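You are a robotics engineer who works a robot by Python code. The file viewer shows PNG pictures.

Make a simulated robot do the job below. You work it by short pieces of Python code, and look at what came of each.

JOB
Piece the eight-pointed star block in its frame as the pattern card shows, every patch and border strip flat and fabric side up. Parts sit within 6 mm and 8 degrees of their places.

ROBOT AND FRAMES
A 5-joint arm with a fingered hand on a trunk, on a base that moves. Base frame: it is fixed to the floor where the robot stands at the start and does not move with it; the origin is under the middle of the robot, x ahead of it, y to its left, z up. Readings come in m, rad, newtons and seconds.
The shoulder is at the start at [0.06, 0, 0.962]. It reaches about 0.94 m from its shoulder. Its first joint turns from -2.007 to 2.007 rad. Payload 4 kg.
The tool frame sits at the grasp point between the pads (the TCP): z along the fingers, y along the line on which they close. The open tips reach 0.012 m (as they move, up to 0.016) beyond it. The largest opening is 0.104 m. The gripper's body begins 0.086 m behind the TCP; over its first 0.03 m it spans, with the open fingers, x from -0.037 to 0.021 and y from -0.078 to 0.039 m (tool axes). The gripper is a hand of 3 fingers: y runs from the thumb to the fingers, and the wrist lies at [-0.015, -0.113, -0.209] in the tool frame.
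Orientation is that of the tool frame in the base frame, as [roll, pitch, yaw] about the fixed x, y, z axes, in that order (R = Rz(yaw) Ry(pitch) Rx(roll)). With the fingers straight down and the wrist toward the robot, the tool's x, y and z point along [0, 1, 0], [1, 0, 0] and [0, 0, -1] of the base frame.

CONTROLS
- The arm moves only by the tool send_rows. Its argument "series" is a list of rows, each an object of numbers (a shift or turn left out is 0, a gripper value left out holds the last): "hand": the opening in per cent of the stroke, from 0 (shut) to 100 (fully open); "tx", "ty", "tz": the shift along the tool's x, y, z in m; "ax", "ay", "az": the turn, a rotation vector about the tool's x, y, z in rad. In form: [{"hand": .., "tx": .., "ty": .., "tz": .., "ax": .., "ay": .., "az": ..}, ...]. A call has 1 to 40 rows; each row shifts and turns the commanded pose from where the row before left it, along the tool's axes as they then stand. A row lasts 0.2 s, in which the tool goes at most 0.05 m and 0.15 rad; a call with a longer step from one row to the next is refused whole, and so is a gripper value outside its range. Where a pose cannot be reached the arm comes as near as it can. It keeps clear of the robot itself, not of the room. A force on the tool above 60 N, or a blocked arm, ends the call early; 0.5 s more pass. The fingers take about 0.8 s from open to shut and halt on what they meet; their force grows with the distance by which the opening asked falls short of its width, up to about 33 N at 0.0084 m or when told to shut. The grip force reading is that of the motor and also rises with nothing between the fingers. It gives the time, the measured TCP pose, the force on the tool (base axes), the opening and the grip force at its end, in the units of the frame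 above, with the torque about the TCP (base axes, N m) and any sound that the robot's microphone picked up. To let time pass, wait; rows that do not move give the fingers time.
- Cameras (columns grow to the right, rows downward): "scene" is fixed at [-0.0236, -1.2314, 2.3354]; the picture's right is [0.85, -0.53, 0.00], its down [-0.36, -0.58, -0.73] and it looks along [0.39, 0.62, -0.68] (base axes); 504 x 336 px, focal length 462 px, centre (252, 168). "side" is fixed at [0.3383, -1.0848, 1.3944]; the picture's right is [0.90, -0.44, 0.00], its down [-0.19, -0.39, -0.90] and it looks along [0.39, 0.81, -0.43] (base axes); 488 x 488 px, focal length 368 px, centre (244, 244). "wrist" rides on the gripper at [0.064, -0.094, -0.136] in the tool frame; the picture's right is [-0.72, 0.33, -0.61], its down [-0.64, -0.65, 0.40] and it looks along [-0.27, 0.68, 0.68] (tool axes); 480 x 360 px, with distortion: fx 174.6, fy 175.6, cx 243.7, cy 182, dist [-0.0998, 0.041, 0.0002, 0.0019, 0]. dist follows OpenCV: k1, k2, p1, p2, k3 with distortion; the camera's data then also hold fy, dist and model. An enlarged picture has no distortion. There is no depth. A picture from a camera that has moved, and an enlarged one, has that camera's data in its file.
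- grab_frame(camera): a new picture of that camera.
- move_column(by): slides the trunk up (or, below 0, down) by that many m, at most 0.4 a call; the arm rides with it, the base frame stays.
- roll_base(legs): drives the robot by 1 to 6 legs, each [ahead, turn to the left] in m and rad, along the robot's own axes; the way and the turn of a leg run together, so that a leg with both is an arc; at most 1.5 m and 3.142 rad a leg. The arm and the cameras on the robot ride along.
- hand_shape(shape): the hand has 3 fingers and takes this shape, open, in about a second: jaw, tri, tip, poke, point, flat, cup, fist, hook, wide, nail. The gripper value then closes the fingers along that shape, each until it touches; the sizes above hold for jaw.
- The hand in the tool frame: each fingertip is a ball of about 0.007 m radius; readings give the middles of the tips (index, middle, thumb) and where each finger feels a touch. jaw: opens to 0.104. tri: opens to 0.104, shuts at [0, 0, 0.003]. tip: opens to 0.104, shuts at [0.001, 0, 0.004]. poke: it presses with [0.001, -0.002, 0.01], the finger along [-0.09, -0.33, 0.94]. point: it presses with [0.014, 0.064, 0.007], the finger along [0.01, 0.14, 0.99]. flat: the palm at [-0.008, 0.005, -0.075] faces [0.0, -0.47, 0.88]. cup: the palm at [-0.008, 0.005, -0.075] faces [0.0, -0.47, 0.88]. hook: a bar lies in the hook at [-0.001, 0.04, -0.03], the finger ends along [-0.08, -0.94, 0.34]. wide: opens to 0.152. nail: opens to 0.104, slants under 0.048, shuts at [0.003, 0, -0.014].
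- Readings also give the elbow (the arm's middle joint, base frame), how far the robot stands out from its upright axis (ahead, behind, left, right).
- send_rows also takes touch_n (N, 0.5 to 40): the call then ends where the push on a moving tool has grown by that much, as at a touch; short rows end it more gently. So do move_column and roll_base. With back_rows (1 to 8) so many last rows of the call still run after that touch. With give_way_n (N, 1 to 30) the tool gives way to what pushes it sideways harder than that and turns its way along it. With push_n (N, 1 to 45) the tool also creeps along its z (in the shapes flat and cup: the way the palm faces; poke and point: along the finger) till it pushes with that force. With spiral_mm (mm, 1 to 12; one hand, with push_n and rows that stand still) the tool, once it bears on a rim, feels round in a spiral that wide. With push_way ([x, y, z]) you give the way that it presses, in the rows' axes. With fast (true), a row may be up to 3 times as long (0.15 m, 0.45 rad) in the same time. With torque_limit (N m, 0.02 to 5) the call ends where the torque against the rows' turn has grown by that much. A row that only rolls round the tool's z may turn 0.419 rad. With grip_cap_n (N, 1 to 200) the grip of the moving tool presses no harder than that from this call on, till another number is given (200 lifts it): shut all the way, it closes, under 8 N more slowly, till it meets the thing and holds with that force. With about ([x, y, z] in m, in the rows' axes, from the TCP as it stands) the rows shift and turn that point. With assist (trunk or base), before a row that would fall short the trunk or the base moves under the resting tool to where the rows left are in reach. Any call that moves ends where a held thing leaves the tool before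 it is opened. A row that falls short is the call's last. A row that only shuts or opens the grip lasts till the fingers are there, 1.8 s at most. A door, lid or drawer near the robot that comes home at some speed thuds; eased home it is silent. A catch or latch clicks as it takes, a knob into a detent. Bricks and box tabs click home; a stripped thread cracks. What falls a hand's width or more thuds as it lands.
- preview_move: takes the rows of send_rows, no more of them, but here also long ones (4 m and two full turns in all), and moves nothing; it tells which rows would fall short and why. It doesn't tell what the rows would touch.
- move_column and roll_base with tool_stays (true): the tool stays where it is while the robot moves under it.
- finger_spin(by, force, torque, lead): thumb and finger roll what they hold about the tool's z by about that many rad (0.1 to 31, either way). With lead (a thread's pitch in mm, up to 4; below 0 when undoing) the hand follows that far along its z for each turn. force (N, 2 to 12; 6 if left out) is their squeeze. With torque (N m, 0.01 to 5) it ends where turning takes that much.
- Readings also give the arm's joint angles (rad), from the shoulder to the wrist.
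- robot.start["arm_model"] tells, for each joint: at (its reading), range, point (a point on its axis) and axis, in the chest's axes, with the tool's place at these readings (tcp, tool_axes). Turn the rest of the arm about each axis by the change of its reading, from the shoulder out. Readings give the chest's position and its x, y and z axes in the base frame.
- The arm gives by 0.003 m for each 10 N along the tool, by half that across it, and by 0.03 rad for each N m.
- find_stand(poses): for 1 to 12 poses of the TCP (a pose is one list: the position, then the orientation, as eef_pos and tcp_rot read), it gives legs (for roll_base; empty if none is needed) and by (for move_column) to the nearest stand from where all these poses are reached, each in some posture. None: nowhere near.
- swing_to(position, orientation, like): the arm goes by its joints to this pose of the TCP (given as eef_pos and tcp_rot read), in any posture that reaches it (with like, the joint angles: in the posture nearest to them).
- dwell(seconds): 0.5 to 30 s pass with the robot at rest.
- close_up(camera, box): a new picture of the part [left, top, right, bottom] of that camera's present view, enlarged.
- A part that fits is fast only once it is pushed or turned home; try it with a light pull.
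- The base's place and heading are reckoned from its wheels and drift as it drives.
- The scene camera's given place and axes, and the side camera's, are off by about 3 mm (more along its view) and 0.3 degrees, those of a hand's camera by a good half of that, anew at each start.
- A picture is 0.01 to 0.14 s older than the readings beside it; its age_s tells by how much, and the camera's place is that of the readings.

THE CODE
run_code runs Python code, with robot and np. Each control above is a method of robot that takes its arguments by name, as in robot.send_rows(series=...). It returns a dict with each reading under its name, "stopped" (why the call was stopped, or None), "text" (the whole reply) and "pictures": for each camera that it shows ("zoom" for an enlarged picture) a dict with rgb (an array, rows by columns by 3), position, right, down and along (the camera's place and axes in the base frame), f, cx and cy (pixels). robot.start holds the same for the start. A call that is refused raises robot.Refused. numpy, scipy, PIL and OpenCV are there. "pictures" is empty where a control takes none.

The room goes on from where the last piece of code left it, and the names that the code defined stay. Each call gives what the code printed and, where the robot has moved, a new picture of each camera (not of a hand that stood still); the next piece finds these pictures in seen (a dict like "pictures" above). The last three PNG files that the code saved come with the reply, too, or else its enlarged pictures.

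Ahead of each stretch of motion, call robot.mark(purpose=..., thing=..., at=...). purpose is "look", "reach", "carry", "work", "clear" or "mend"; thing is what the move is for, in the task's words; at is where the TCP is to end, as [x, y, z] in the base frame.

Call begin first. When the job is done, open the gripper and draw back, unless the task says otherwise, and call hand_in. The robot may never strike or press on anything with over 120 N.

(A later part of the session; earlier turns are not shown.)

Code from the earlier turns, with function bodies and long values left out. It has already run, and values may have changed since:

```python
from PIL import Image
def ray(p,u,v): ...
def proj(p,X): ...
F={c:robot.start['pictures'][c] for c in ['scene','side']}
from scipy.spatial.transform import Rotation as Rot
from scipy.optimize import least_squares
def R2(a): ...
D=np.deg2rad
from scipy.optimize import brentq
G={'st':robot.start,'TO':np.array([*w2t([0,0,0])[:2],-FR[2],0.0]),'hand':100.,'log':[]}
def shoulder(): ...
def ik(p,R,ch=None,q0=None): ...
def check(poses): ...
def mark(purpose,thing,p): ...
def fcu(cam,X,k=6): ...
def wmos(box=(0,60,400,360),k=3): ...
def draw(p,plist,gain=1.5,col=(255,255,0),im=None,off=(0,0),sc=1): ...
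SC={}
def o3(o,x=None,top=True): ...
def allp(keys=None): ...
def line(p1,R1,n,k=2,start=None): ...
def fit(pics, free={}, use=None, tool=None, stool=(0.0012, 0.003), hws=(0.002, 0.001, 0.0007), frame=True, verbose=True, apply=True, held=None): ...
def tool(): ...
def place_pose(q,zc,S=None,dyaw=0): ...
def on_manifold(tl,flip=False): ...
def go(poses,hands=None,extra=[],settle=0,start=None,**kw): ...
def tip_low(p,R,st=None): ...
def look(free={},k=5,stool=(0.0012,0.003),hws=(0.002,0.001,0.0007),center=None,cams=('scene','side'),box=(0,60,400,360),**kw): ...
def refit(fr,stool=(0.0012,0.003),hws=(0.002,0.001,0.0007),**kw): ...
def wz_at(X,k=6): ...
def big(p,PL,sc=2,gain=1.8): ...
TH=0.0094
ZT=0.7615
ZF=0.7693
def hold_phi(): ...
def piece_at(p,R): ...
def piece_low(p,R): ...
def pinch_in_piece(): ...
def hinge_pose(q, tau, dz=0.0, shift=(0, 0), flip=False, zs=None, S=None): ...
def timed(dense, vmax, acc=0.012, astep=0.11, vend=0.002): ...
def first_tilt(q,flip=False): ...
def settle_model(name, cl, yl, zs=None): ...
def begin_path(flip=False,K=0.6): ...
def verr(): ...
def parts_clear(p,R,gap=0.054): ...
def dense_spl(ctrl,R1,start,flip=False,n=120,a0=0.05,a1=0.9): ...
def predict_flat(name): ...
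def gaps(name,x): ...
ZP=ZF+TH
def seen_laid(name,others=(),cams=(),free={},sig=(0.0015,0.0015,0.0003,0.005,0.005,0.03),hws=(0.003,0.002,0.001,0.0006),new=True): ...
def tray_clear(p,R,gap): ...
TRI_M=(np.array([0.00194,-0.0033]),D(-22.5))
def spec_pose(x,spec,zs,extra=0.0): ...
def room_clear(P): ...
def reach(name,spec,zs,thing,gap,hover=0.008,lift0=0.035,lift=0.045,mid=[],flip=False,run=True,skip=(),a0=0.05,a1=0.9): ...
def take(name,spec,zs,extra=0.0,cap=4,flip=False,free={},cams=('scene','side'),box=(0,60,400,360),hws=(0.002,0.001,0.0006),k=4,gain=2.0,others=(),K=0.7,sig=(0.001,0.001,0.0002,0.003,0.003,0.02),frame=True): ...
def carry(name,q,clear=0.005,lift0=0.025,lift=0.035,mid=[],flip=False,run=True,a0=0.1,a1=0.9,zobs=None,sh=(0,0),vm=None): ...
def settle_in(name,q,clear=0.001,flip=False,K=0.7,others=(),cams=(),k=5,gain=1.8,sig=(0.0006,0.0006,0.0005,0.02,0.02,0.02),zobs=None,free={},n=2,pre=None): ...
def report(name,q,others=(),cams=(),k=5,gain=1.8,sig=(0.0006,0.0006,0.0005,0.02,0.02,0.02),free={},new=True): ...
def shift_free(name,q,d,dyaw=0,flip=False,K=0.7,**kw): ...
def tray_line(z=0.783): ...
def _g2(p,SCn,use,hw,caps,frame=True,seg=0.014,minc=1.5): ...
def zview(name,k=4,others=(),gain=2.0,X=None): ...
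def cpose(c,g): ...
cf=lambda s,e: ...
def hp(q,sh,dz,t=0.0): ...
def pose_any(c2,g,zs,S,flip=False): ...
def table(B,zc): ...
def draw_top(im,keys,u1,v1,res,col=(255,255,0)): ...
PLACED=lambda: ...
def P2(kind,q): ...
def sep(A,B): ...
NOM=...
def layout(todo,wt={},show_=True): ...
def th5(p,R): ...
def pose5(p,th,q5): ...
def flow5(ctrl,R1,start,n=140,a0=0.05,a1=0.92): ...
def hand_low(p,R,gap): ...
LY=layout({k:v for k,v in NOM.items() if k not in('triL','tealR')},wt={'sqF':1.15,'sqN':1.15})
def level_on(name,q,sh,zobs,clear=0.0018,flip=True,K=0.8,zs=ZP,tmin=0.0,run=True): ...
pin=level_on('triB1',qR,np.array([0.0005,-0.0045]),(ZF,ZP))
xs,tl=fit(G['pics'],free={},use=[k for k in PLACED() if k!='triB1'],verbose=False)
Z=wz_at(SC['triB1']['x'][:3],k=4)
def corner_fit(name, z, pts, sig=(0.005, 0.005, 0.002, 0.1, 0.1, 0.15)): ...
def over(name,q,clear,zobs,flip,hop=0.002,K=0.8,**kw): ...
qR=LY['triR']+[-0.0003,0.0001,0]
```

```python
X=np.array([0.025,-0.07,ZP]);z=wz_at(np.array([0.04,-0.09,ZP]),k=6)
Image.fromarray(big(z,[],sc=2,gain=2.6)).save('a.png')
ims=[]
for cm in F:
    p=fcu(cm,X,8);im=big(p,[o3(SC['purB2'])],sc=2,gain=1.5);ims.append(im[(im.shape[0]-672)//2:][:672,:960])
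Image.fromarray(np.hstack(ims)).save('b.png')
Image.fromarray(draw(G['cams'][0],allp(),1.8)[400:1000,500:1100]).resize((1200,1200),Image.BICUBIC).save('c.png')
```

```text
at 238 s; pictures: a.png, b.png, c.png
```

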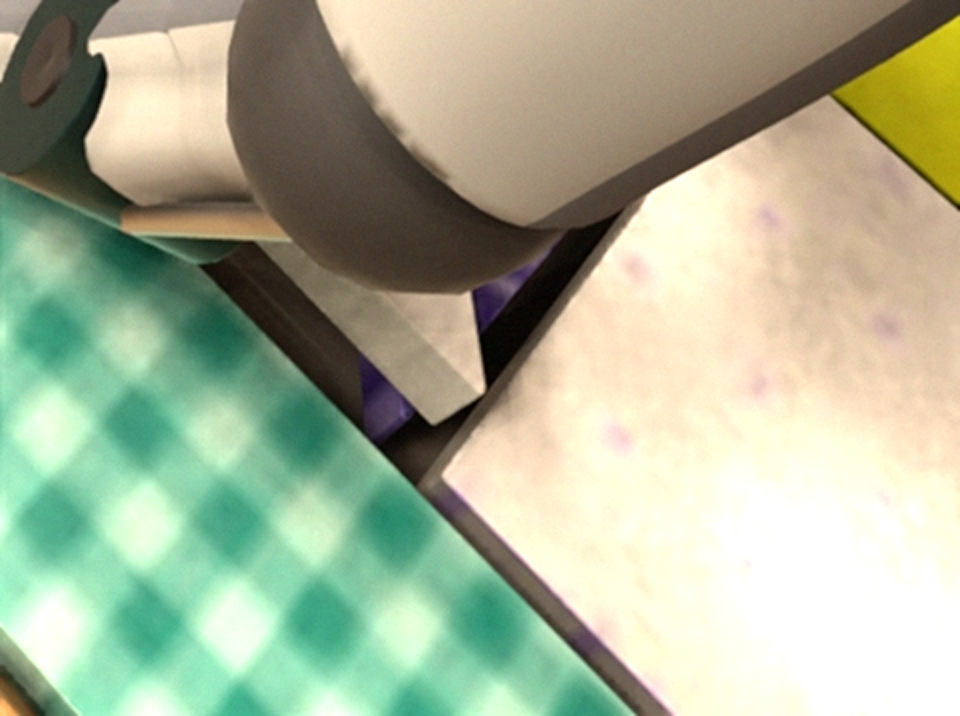

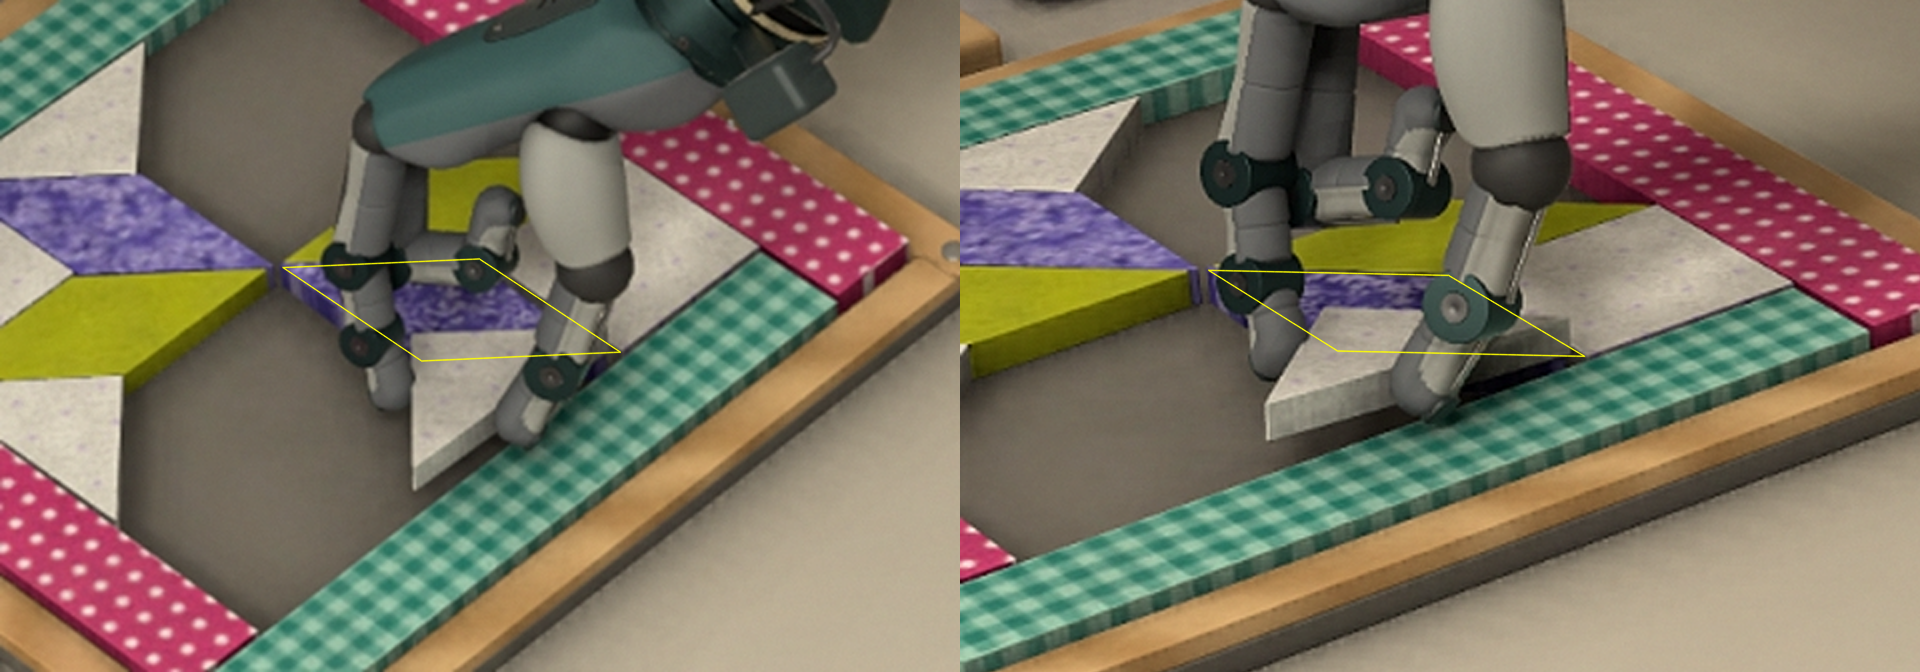

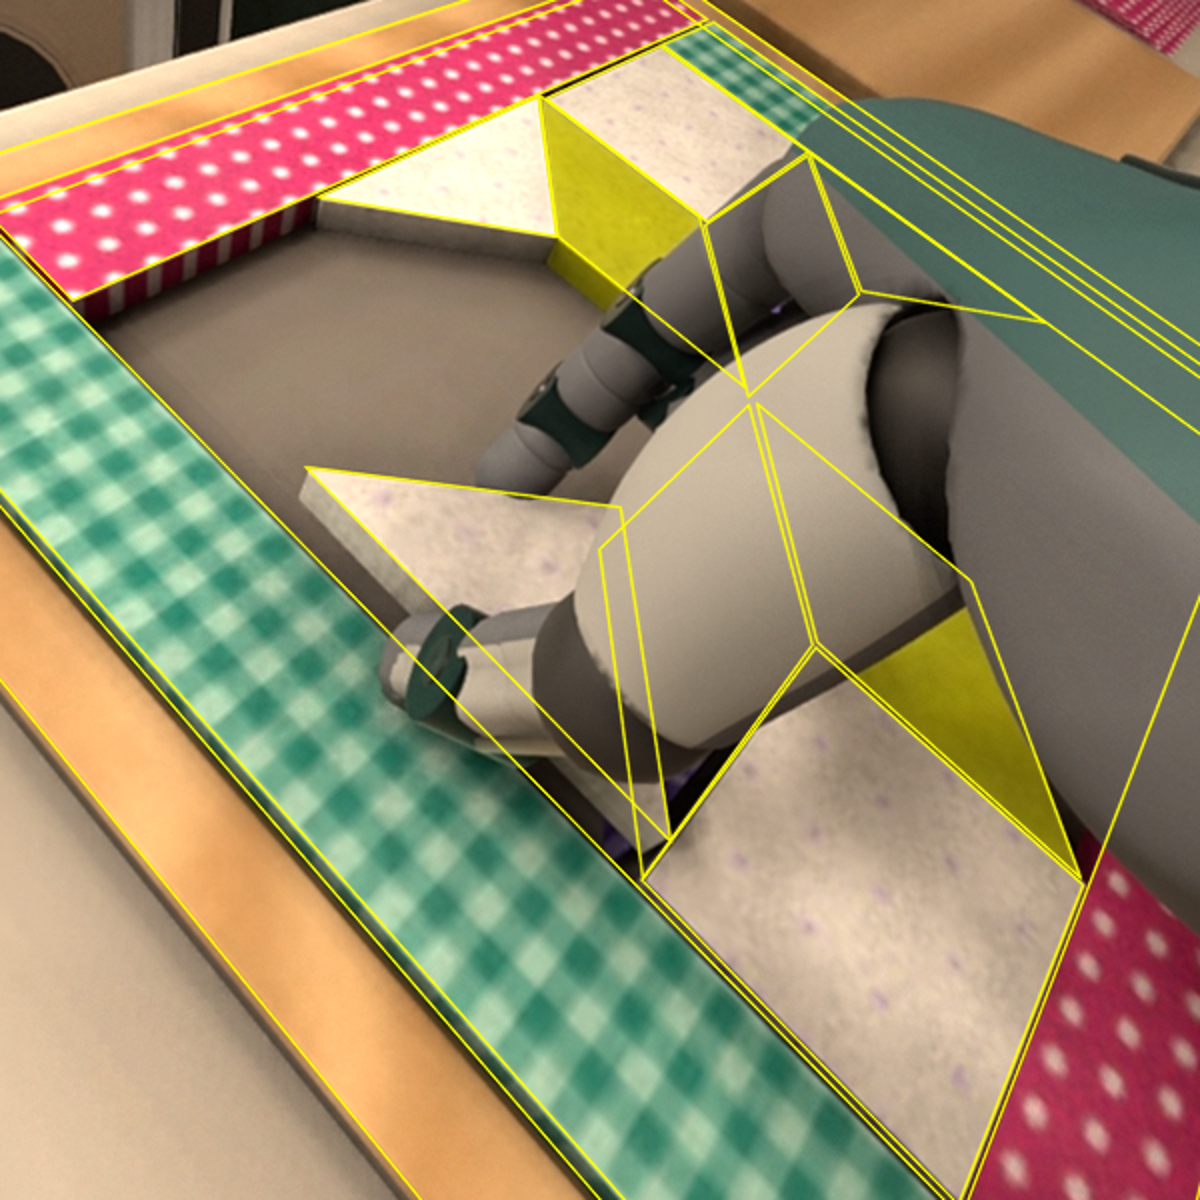

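```python
o=SC['purB2'];x0=o['x'].copy();print(np.round(o3(o)*1e3,1))
# points seen on its top edges in the last wrist zoom (doubled picture)
def onplane(p,uv,z_): c_,d_=ray(p,uv[0]/2,uv[1]/2);return c_+d_*(z_-c_[2])/d_[2]
z=wz_at(np.array([0.04,-0.09,ZP]),k=6)
for uv in[(480,331),(553,249),(412,414),(404,405),(360,358),(445,478),(645,200)]: print(uv,np.round(onplane(z,uv,ZP)*1e3,1))
```

```text
[[   1.1   -1.6  778.7]
 [   1.7  -59.5  778.7]
 [  43.1 -100.1  778.7]
 [  42.5  -42.1  778.7]]
(480, 331) [ 39.2 -88.1 778.7]
(553, 249) [ 39.8 -77.  778.7]
(412, 414) [ 39.  -98.1 778.7]
(404, 405) [ 38.  -98.1 778.7]
(360, 358) [ 32.9 -97.9 778.7]
(445, 478) [  44.  -100.   778.7]
(645, 200) [ 43.6 -66.3 778.7]
at 238 s; pictures: 1629_zoom.png
```

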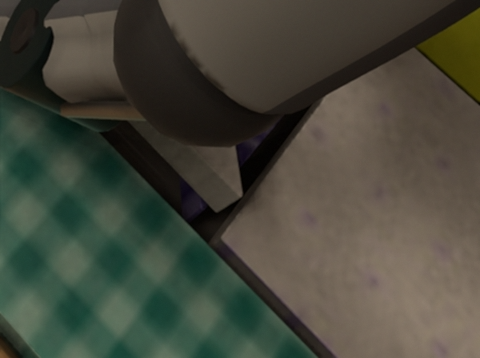

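```python
X_PURB2=x0.copy();a=D(-2.7);piv=np.array([0.0011,-0.0016]);o['x'][:2]=piv+R2(a)@(x0[:2]-piv)+[0.0003,0.0003];o['x'][5]+=a
qS=np.array([-0.0085,-0.0858,D(89.5)]);print(gaps('triB1',np.r_[qS[:2],ZF+TH/2,0,0,qS[2]]))
name='triB1';p1,R1,dl=place_pose(qS,ZP);p1[2]+=ZP+0.0020-tip_low(p1,R1)[1]
for _ in range(2):
    xx=SC[name]['x'].copy();SC[name]['x']=piece_at(p1,R1);p1[:2]+=qS[:2]-predict_flat(name)[:2];SC[name]['x']=xx
p1,R1=on_manifold((p1,R1),True);s0=begin_path(True,0.8);up=np.array([0,0,0.005])
poses=[on_manifold((s0[0]+up,s0[1]),True),on_manifold((s0[0]+(p1-s0[0])*0.5+up*1.1,Rot.from_rotvec(Rot.from_matrix(R1@s0[1].T).as_rotvec()*0.5).as_matrix()@s0[1]),True),on_manifold((p1+up*0.8,R1),True),(p1,R1)];assert check(poses)
print(np.round((p1-s0[0])*1e3,2),np.degrees(dl),np.round(piece_low(p1,R1)[:,2],4))
mark('mend','white triangle patch',p1);go(poses,settle=1)
report(name,qS,others=('teal2','purB2','sqA1'),cams=('scene','side'),k=4,sig=(0.001,0.001,0.0007,0.04,0.03,0.02),free={'purB2':[0.001,0.001,0,0,0,0.02]})
```

```text
{'teal2': 1.94, 'purB2': 3.49}
n 4 bad [] q_end [ 1.4314  1.389   1.1076  1.4243 -2.4978] wrist dist 0.628 0.63
[-8.68 -0.13  0.38] 5.472197285873384 [0.7806 0.7856 0.7783]
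t 238.7 stop None p [-0.0171 -0.0851  0.7922] gam 110.25 phi 24.93 al -1.49 F [0.2, -0.4, -0.1] gap 0.0241 grip 3.8
   tips [[0.0001, 0.0178, 0.0051], [-0.0085, -0.0029, -0.0549], [-0.0009, -0.0208, 0.0032]] chest z 1.2097 {'touch': [[-0.0024, 0.013, 0.0052], None, [-0.0027, -0.0155, 0.004]]}
   err mm [ 0.19 -0.48 -0.12] deg [0.28 0.07 0.15]
obs [285, 8, 11] med res 0.30
   triB1 [ -6.77 -86.34 786.73  10.08   3.01  88.71] moved [ 0.01 -0.27  0.32  4.8   1.17 -0.92] sd [0.24 0.36 0.25 0.57 0.65 0.64] n [13, 8, 8]
   purB2 [ 19.36 -51.18 774.    -0.01   0.01 109.68] moved [-0.7   0.27  0.    0.    0.   -0.76] sd [0.49 0.82 0.   0.   0.   0.8 ] n [1, 0, 3]
   tool [-16.12 -85.13 792.56] moved [ 0.    0.    0.01 -0.01  0.01  0.  ] sd [0.04 0.04 0.07 0.02 0.04 0.02]
   reading-vision [-0.98  0.02 -0.36] in hand [-10.    -4.49   1.64] change [ 0.21 -0.25 -0.25] [-1.02  4.87  0.69] hold_phi 14.6 
   tips low [0.7814 0.7809] piece low [0.7807 0.79   0.7757]
   vision-aim [ 1.16 -0.5   0.24] [0.09 0.17 0.05]
   would lie at [ -8.17 -86.72  88.71] target [ -8.5  -85.8   89.51] {'teal2': 0.45, 'purB2': 3.47}
at 239 s; pictures: scene, wrist, side, b.png, a.png
```

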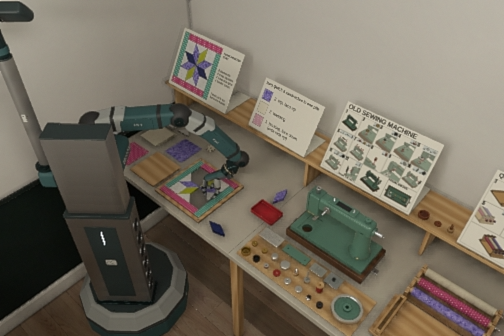

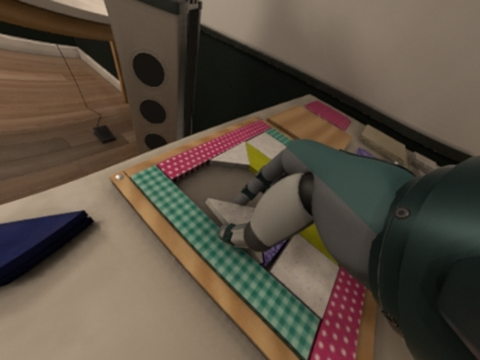

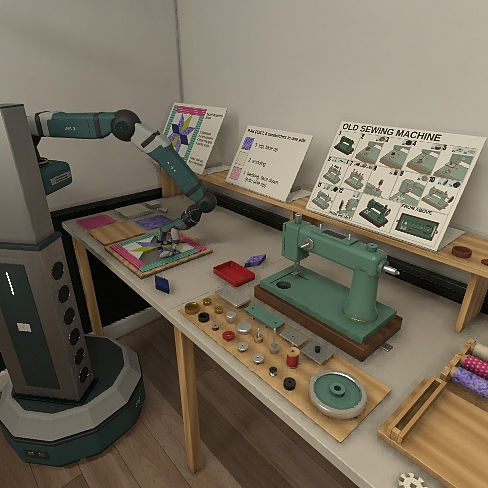

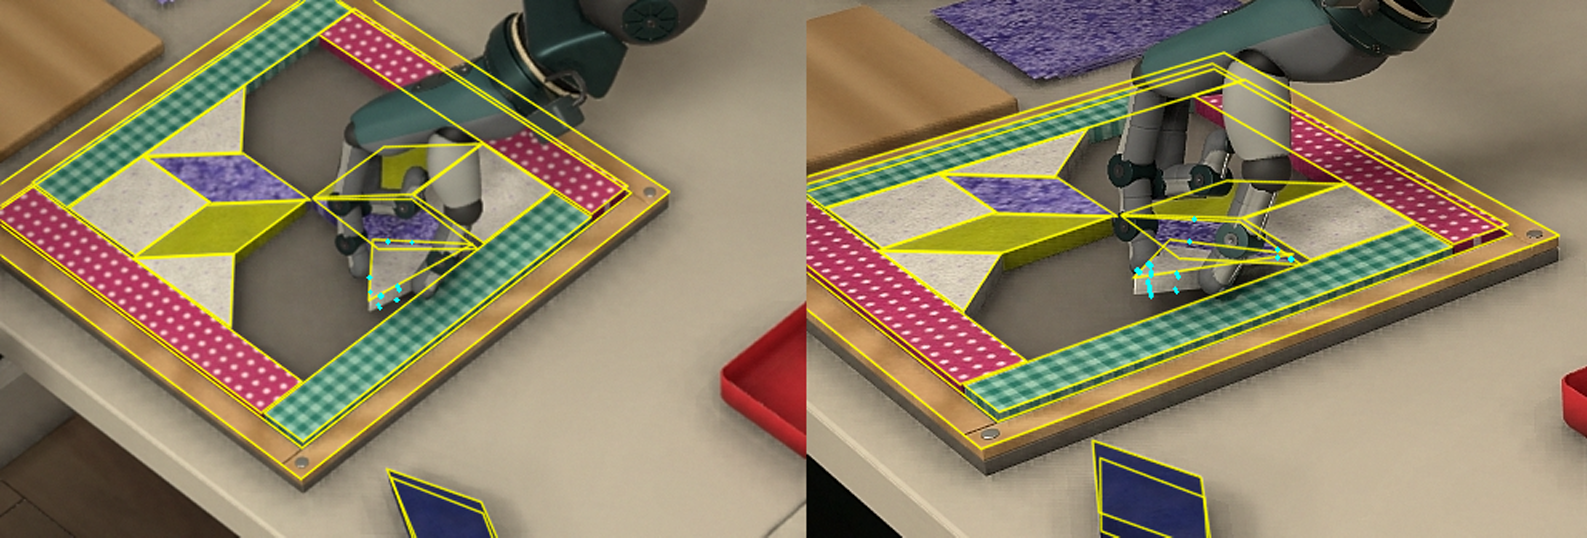

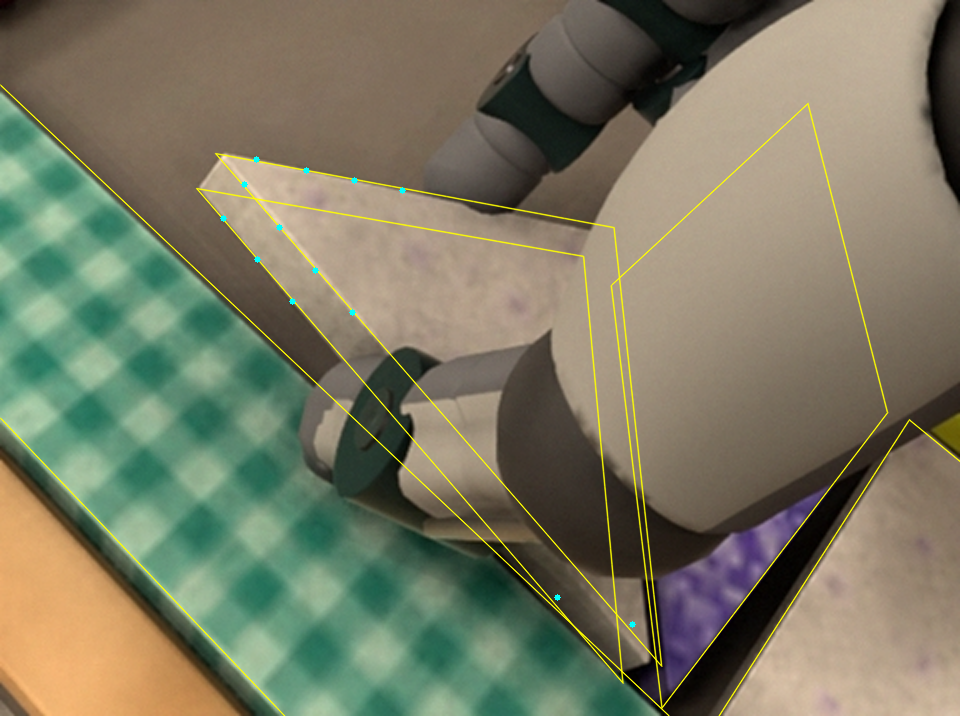

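```python
def aim_flat(name,q,clear,zobs,flip):
    p1,R1,dl=place_pose(q,ZP);p1[2]+=max(z_+clear-t_ for z_,t_ in zip(zobs,tip_low(p1,R1)))
    for _ in range(2):
        xx=SC[name]['x'].copy();SC[name]['x']=piece_at(p1,R1);p1[:2]+=q[:2]-predict_flat(name)[:2];SC[name]['x']=xx
    return on_manifold((p1,R1),flip)
qR=np.array([0.0006,-0.0868,D(90.0)])
a=aim_flat('triB1',np.array([0.0018,-0.0862,D(89.4)]),0.0016,(ZF,ZP),True);b=aim_flat('triB1',qR,0.0018,(ZF,ZP),True)
s0=begin_path(True,0.8);poses=line(*a,4,start=s0)+[a,b];assert check(poses)
print(np.round((a[0]-s0[0])*1e3,2),np.round((b[0]-s0[0])*1e3,2),np.round(piece_low(*a),4))
mark('mend','purple diamond patch',b[0]);go(poses,settle=1)
SC['purB2']['x']=X_PURB2.copy()
report('triB1',qR,others=('teal2','purB2','sqA1'),cams=('scene','side'),k=4,sig=(0.001,0.001,0.0007,0.04,0.03,0.02))
z=wz_at(np.array([0.04,-0.09,ZP]),k=6);Image.fromarray(big(z,[o3(SC[k]) for k in('purB2','sqA1','teal2')],sc=2,gain=2.6)).save('c.png')
```

```text
n 6 bad [] q_end [ 1.4196  1.3856  1.1016  1.4106 -2.5189] wrist dist 0.631 0.633
[ 9.91  0.44 -0.87] [ 8.47 -0.34 -0.66] [[ 0.0023 -0.0588  0.7796]
 [-0.0381 -0.0991  0.7887]
 [ 0.0426 -0.1001  0.7757]]
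t 240.4 stop None p [-0.009  -0.0853  0.7928] gam 111.74 phi 23.38 al -0.40 F [0.4, 0.4, 0.1] gap 0.0238 grip 3.7
   tips [[0.0001, 0.0178, 0.0051], [-0.0085, -0.0029, -0.0549], [-0.0009, -0.0208, 0.0032]] chest z 1.2097 {'touch': [[-0.0025, 0.0132, 0.0032], None, [-0.0016, -0.0162, 0.003]]}
   err mm [-1.07  0.02  0.95] deg [ 0.05 -0.21  0.07]
obs [302, 8, 9] med res 0.31
   triB1 [  0.4  -86.53 785.68  11.47   5.    90.46] moved [-0.59 -0.04 -1.54  3.2   1.61  0.37] sd [0.22 0.23 0.24 0.53 0.61 0.39] n [15, 8, 9]
   tool [ -8.57 -85.48 792.75] moved [-0.   -0.    0.   -0.01  0.   -0.  ] sd [0.04 0.04 0.06 0.02 0.03 0.02]
   reading-vision [-0.39  0.14  0.05] in hand [-10.1   -4.32   3.28] change [-0.1   0.18  1.64] [ 0.45  3.56 -0.21] hold_phi 11.0 
   tips low [0.7812 0.7814] piece low [0.7787 0.7904 0.7741]
   vision-aim [-0.68 -0.12  0.9 ] [-0.08 -0.09 -0.04]
   would lie at [ -1.23 -87.25  90.46] target [  0.6  -86.8   90.01] {'teal2': 0.81, 'sqA1': 3.46, 'purB2': 2.56}
at 240 s; pictures: scene, wrist, side, b.png, a.png, c.png
```

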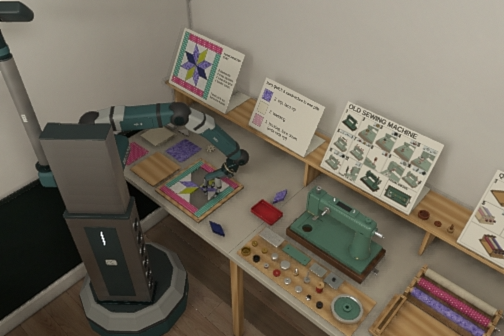

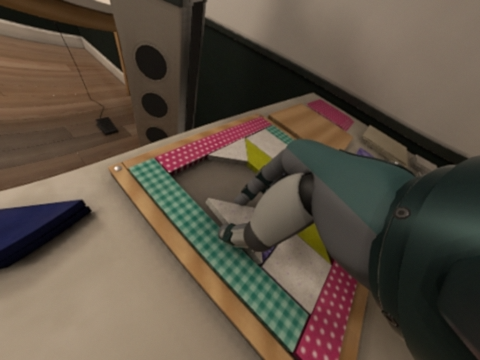

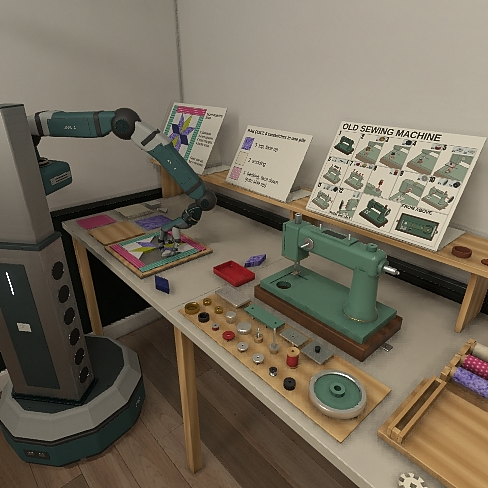

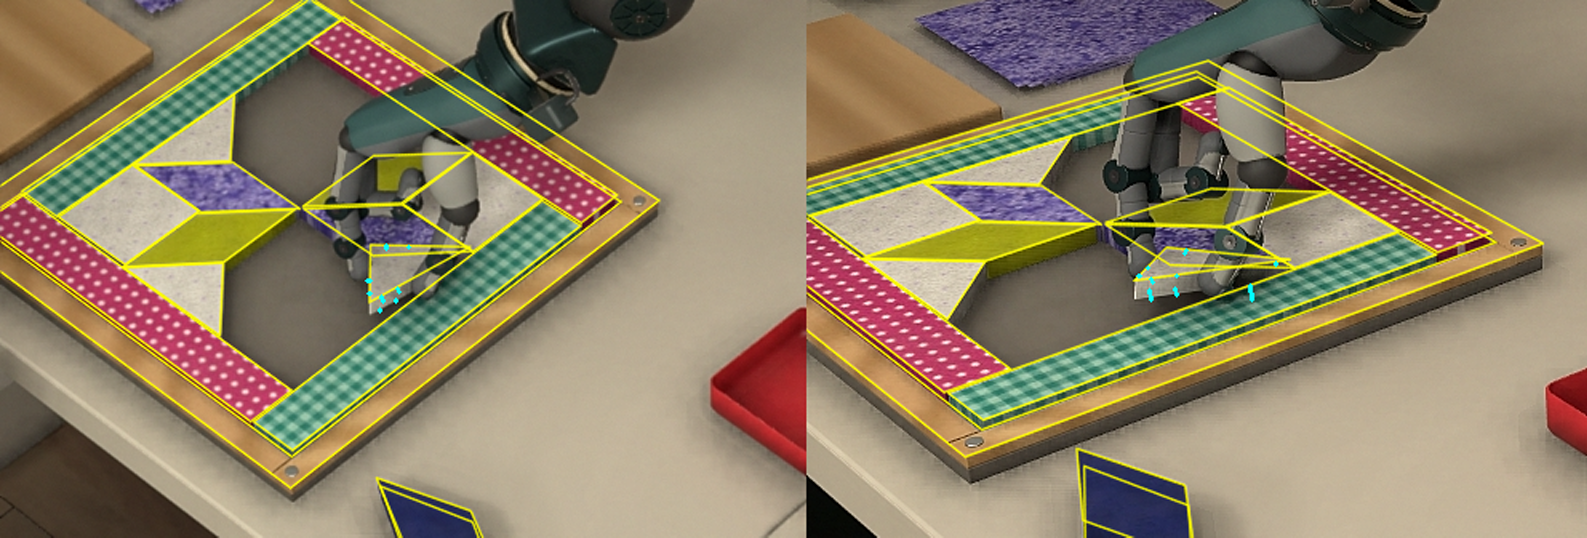

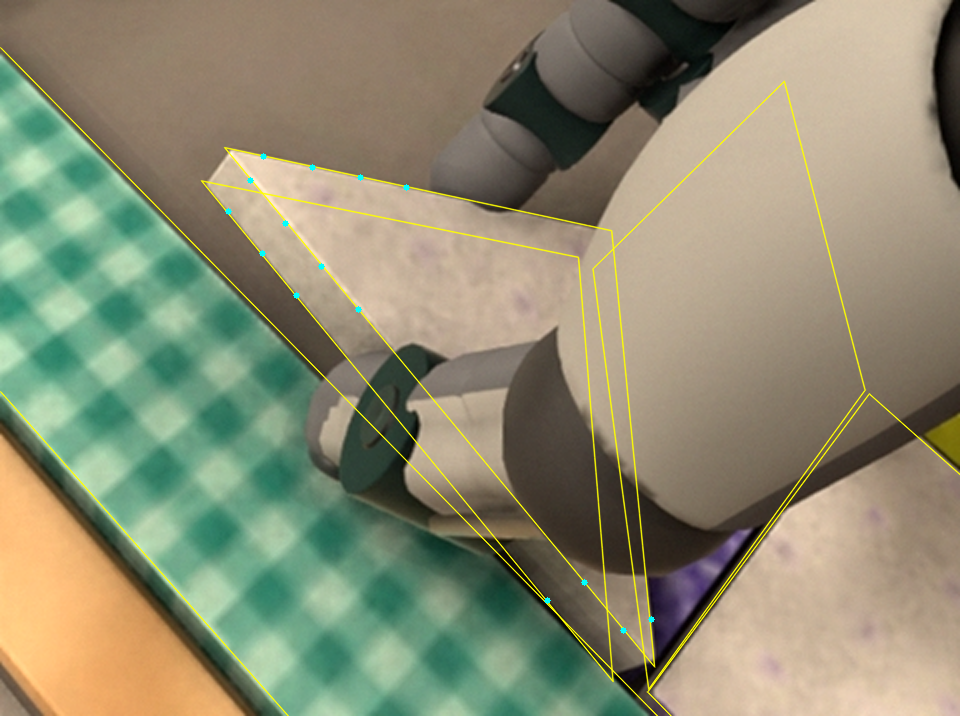

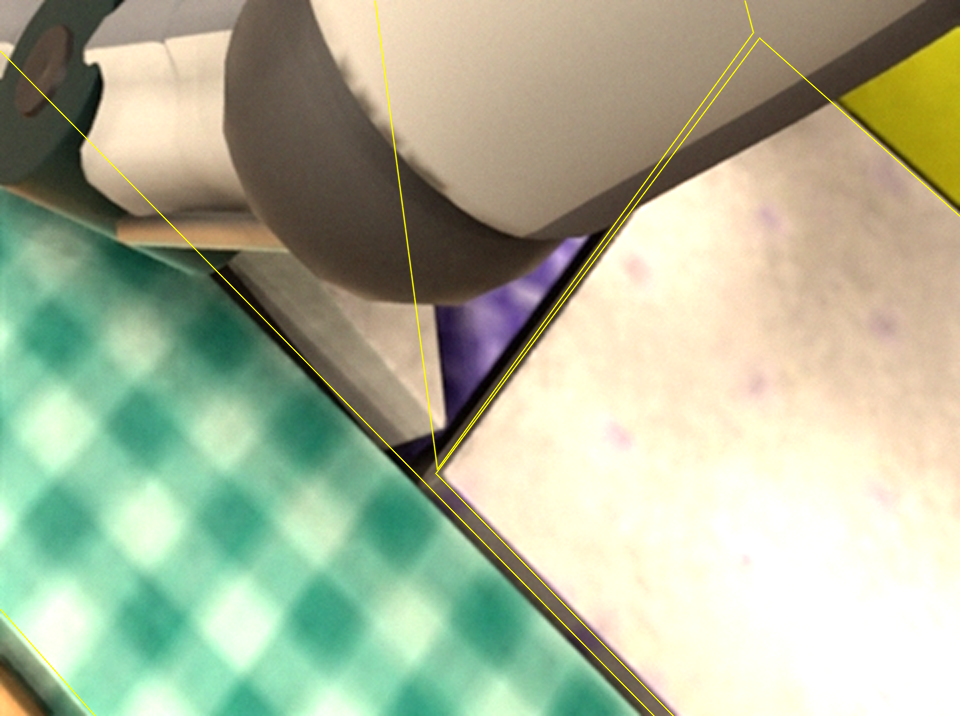

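```python
name='triB1';xf=predict_flat(name);s0=begin_path(True,1.0);d=np.array([0.0019,0.0003,-0.0006]);e=on_manifold((s0[0]+d,s0[1]),True)
mark('carry',G['thing'],e[0]);go([e],settle=1,extra=[{'hand':43.}]);xf[:2]+=d[:2];G['held']=None;SC[name]['x']=xf
seen_laid(name,('teal2','purB2','sqA1'),('scene','side'),{'purB2':[0.001,0.001,0,0,0,0.02]},(0.0015,0.0015,0.001,0.03,0.03,0.03),(0.003,0.002,0.001,0.0006))
z=wz_at(np.array([0.04,-0.09,ZP]),k=6);Image.fromarray(big(z,[o3(SC[k]) for k in('purB2','sqA1','teal2')],sc=2,gain=2.6)).save('c.png')
```

```text
t 241.9 stop None p [-0.0074 -0.0849  0.7908] gam 112.02 phi 23.38 al -0.29 F [0.2, 0.7, -0.5] gap 0.0426 grip 0.2
   tips [[0.0, 0.0298, 0.0037], [-0.0079, -0.0026, -0.0484], [0.0004, -0.0316, 0.0025]] chest z 1.2097 {}
   err mm [-0.69  0.32 -1.35] deg [ 0.04 -0.16  0.24]
obs [286, 13, 13] med res 0.41
   triB1 [ -0.78 -86.98 773.66   0.09  -0.    88.7 ] moved [-1.45 -0.03 -0.34  0.09 -0.   -1.75] sd [0.2  0.3  0.26 0.6  0.54 0.44] n [12, 9, 9]
   purB2 [ 22.49 -50.89 774.    -0.01   0.01 113.72] moved [ 0.39 -0.08  0.    0.    0.    0.58] sd [0.45 0.72 0.   0.   0.   1.04] n [0, 4, 4]
   tool [ -7.06 -83.98 791.72] moved [ 0.02 -0.01  0.   -0.01  0.01 -0.  ] sd [0.05 0.05 0.07 0.02 0.04 0.02]
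   gaps {'teal2': 0.15, 'sqA1': 3.44, 'purB2': 1.65}
at 242 s; pictures: scene, wrist, side, b.png, a.png, c.png
```

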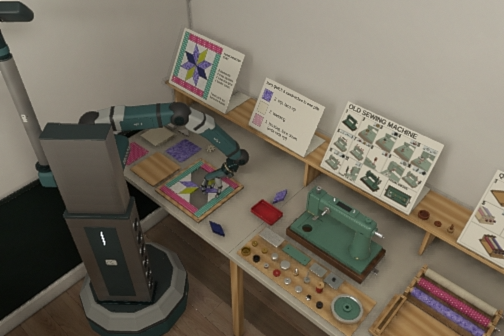

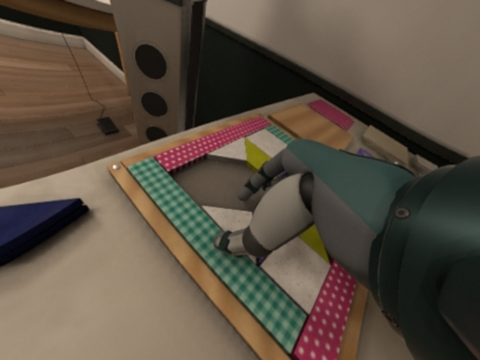

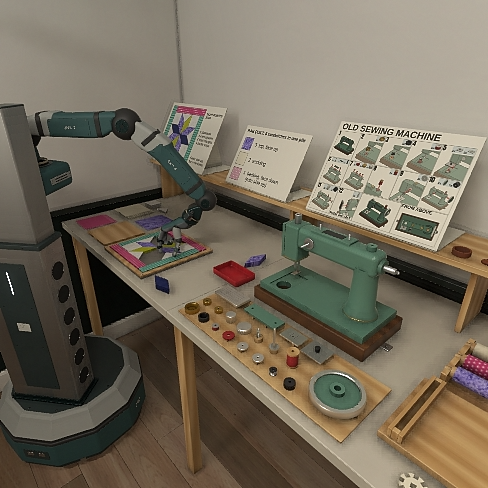

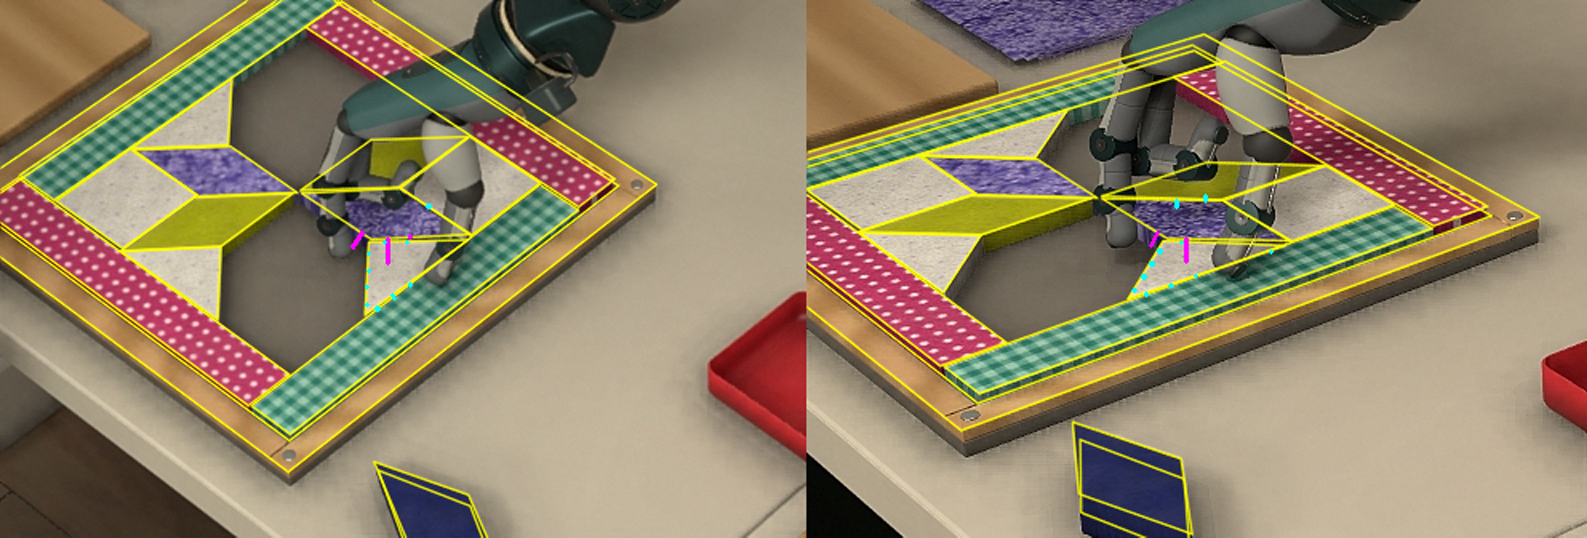

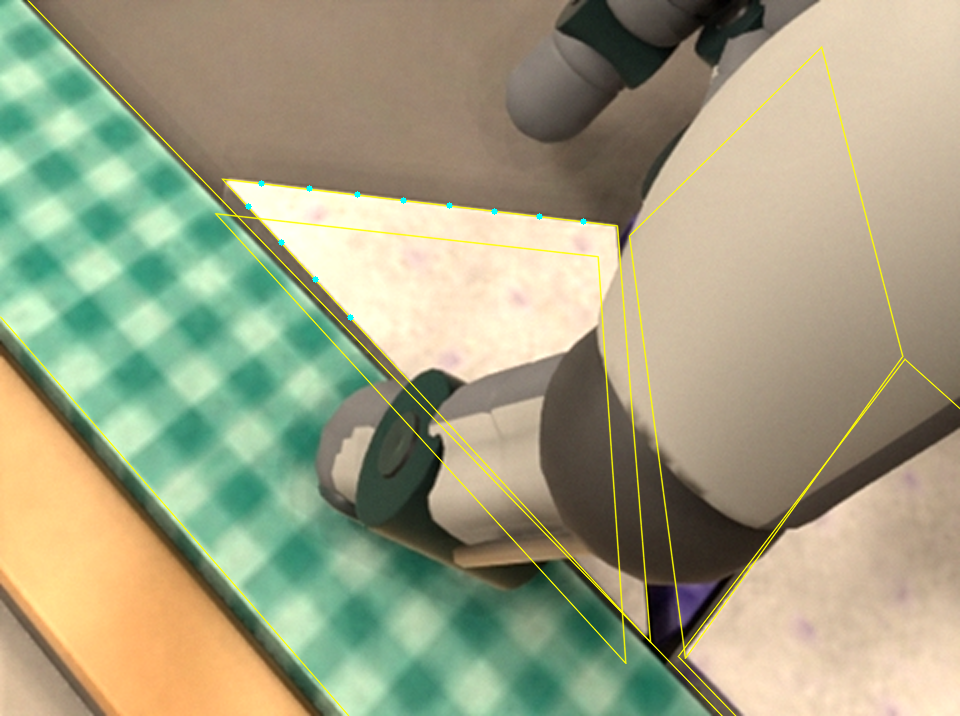

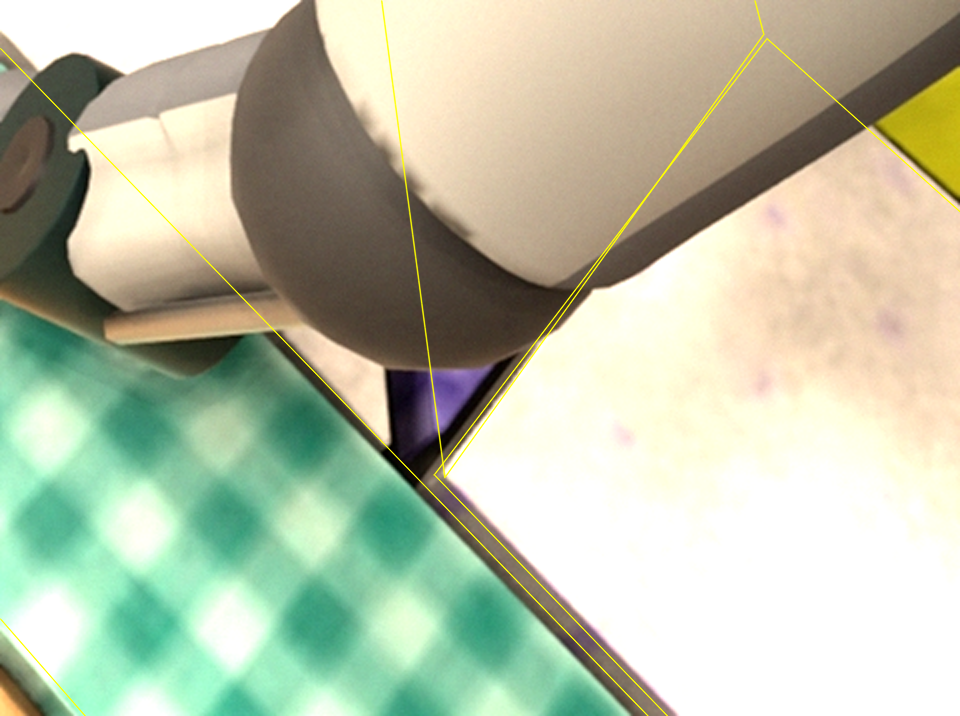

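```python
SC['triB1']['x'][2:5]=[ZF+TH/2,0,0]
for uv in[(447,420),(497,362),(440,432),(420,372),(447,478),(540,347)]: print(uv,np.round(onplane(z,uv,ZP)*1e3,1))
o=SC['purB2'];o['x']=X_PURB2.copy();a=D(-0.7);o['x'][:2]=piv+R2(a)@(X_PURB2[:2]-piv);o['x'][5]+=a
TODO=['triF','navyL','navyR','purF','purN','sqF','sqN']
LY=layout({k:NOM[k] for k in TODO},wt={'sqF':1.15,'sqN':1.15})
```

```text
(447, 420) [ 41.4 -96.2 778.7]
(497, 362) [ 41.7 -89.1 778.7]
(440, 432) [ 41.6 -97.4 778.7]
(420, 372) [ 37.3 -94.9 778.7]
(447, 478) [ 44.2 -99.8 778.7]
(540, 347) [ 43.8 -85.1 778.7]
triF [ 87.78   0.67 179.75] {'pink1': 0.8, 'green1': 0.9, 'sqA1': 1.8, 'purF': 1.0, 'sqF': 1.3}
navyL [21.05 51.35 67.48] {'teal1': 1.3, 'green1': 2.1, 'triA2': 1.3, 'purB1': 0.9, 'navyR': 1.5, 'purF': 1.0, 'sqF': 1.1}
navyR [ -21.09  -49.7  -113.37] {'navyL': 1.5, 'green1': 2.1, 'purB1': 1.0, 'purB2': 0.9, 'triB1': 0.8, 'purF': 1.8, 'purN': 1.1, 'sqN': 1.0}
purF [50.93 21.53 22.27] {'triF': 1.0, 'navyL': 1.0, 'navyR': 1.8, 'pink1': 2.0, 'green1': 0.8, 'purB1': 1.7, 'purN': 1.9, 'sqF': 0.9}
purN [ -51.5   -20.41 -157.15] {'navyR': 1.1, 'purF': 1.9, 'pink2': 1.7, 'green2': 1.5, 'triA1': 1.1, 'purB1': 1.3, 'sqN': 1.3}
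sqF [71.89 71.97 -0.2 ] {'triF': 1.3, 'navyL': 1.1, 'purF': 0.9, 'teal1': 0.9, 'pink1': 1.3}
sqN [-72.47 -71.62   0.01] {'navyR': 1.0, 'purN': 1.3, 'teal2': 1.3, 'pink2': 0.9, 'triA1': 2.4, 'triB1': 1.3}
at 242 s; pictures: none, as the robot has not moved
```

```python
G['fine']=()
for dl in(4,6,8):
    a=spec_pose(SC['triB2']['x'],(TRI_M[0],TRI_M[1]+D(dl)),ZT);b=pose_any(np.array([0.086,0.003]),D(157.3+dl),ZP+0.002,shoulder())
    print(dl,'pick',np.degrees(a[2]).round(1),np.degrees(ik(*a[:2])[0]).round(0),'place',np.degrees(b[2]).round(1),np.degrees(ik(*b[:2])[0]).round(1),parts_clear(*b[:2],0.045))
SP=(TRI_M[0],TRI_M[1]+D(6))
p1,R1,ph=spec_pose(SC['triB2']['x'],SP,ZT);hv=p1+[0,0,0.016]
s0=begin_path(True);d=hv-s0[0];d[2]=0
ctrl=[s0[0]+[0,0,0.03],s0[0]+[0,0,0.06]+d*0.12,hv+[0,0,0.06]-d*0.15,hv+[0,0,0.025],hv]
dn=flow5(ctrl,R1,s0,a0=0.04,a1=0.93);poses=timed(dn,0.038,astep=0.135);check(poses)
for x in poses: print(np.round(x[0],3),np.degrees(ik(*x)[0]).round(0),'hand low %.3f'%(hand_low(*x,0.044)),parts_clear(*x,0.044).min())
```

```text
4 pick 19.9 [ 29.  68.  99. -28.  31.] place -6.9 [ 68.5  74.2  69.5  73.8 168.6] [0.197  0.2465 0.0708 0.0578 0.1338 0.1378]
6 pick 18.1 [ 29.  68.  99. -27.  28.] place -8.7 [ 68.8  74.4  69.2  74.3 165.8] [0.1973 0.2471 0.0712 0.0581 0.1319 0.1359]
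8 pick 16.4 [ 29.  68.  98. -26.  26.] place -10.5 [ 69.   74.7  68.7  74.9 163. ] [0.1975 0.2476 0.0712 0.0582 0.1298 0.1338]
end mismatch deg [-0.004  0.025  0.013] [-0.009  0.011 -0.003]
n 25 bad [] q_end [ 0.5129  1.14    1.7502 -0.4574  0.4967] wrist dist 0.456 0.627
[-0.006 -0.084  0.8  ] [  81.   78.   64.   81. -144.] hand low 0.788 0.1213
[-0.002 -0.075  0.817] [  80.   75.   68.   80. -143.] hand low 0.805 0.1158
[ 0.011 -0.052  0.831] [  76.   70.   75.   74. -136.] hand low 0.816 0.1044
[ 0.027 -0.023  0.839] [  71.   66.   81.   68. -126.] hand low 0.820 0.0933
[0.042 0.003 0.843] [  67.   63.   85.   61. -116.] hand low 0.821 0.0866
[0.055 0.026 0.845] [  64.   61.   89.   55. -107.] hand low 0.820 0.083
[0.067 0.049 0.847] [ 60.  59.  92.  50. -97.] hand low 0.820 0.0818
[0.079 0.069 0.848] [ 57.  57.  95.  44. -88.] hand low 0.819 0.0824
[0.09  0.089 0.848] [ 55.  55.  97.  39. -79.] hand low 0.818 0.0844
[0.101 0.109 0.848] [ 53.  54.  99.  34. -70.] hand low 0.818 0.0877
[0.111 0.127 0.848] [ 50.  53. 101.  29. -61.] hand low 0.819 0.0919
[0.121 0.146 0.848] [ 49.  52. 103.  24. -52.] hand low 0.819 0.0969
[0.132 0.164 0.848] [ 47.  51. 105.  19. -43.] hand low 0.820 0.1026
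[0.142 0.183 0.847] [ 45.  51. 106.  13. -35.] hand low 0.821 0.0964
[0.152 0.201 0.846] [ 43.  50. 108.   8. -26.] hand low 0.822 0.0887
[0.163 0.22  0.845] [ 42.  50. 109.   3. -18.] hand low 0.823 0.0819
[0.174 0.24  0.843] [ 40.  50. 110.  -3.  -9.] hand low 0.823 0.076
[0.185 0.261 0.841] [ 38.  51. 111.  -8.  -1.] hand low 0.823 0.0709
[0.198 0.283 0.838] [ 37.  53. 111. -14.   8.] hand low 0.822 0.0663
[0.211 0.308 0.833] [ 35.  55. 110. -19.  16.] hand low 0.819 0.0625
[0.225 0.332 0.826] [ 33.  57. 108. -24.  24.] hand low 0.813 0.0606
[0.236 0.352 0.816] [ 31.  60. 106. -27.  28.] hand low 0.804 0.0615
[0.243 0.365 0.805] [ 30.  63. 103. -26.  28.] hand low 0.792 0.0642
[0.246 0.369 0.794] [ 29.  64. 101. -26.  28.] hand low 0.782 0.0706
[0.246 0.37  0.789] [ 29.  65. 100. -26.  28.] hand low 0.777 0.0748
at 242 s; pictures: none, as the robot has not moved
```

```python
SP=(TRI_M[0],TRI_M[1]+D(5))
p1,R1,ph=spec_pose(SC['triB2']['x'],SP,ZT);hv=p1+[0,0,0.013];ctrl[-3:]=[hv+[0,0,0.06]-d*0.15,hv+[0,0,0.025],hv]
dn=flow5(ctrl,R1,s0,a0=0.04,a1=0.93);poses=timed(dn,0.038,astep=0.135);assert check(poses)
mark('reach','white triangle patch',p1);go(poses,settle=1)
G['fine']=('triB2',);SC['triB2']['x'][:2]+=[-0.0015,-0.002]
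look(free={'triB2':[0.003,0.003,0.0002,0.002,0.002,0.03]},stool=(0.003,0.003,0.002,0.003,0.003,0.005),center=SC['triB2']['x'][:3],box=(0,0,400,360),hws=(0.005,0.003,0.0015,0.0007));verr()
zview('triB2',k=3,others=('sqB1','sqB2'))
```

```text
end mismatch deg [-0.004  0.025  0.013] [-0.009  0.011 -0.003]
n 25 bad [] q_end [ 0.5139  1.15    1.7485 -0.4717  0.5185] wrist dist 0.456 0.627
t 247.4 stop None p [0.2436 0.3706 0.7866] gam -12.11 phi 19.02 al 0.09 F [1.1, -0.6, 0.1] gap 0.0433 grip 0.0
   tips [[0.0, 0.0298, 0.0037], [-0.0075, -0.0028, -0.0477], [0.0004, -0.0316, 0.0025]] chest z 1.2097 {}
   err mm [-2.37  0.87  0.64] deg [ 0.08  0.07 -0.11]
obs [46, 9, 20] med res 0.25
   triB2 [242.2  372.05 765.85   0.05  -0.01   4.58] moved [-0.4  -0.05 -0.3   0.04 -0.01 -0.92] sd [0.18 0.2  0.14 0.11 0.11 0.27] n [18, 9, 20]
   tool [245.12 367.88 787.98] moved [ 1.52 -2.68  1.38 -0.02  0.03 -0.14] sd [0.3  0.14 0.4  0.14 0.16 0.14]
   vision-aim [-0.85 -1.81  2.03] [ 0.06  0.1  -0.25]
at 247 s; pictures: scene, wrist, side, b.png, a.png
```

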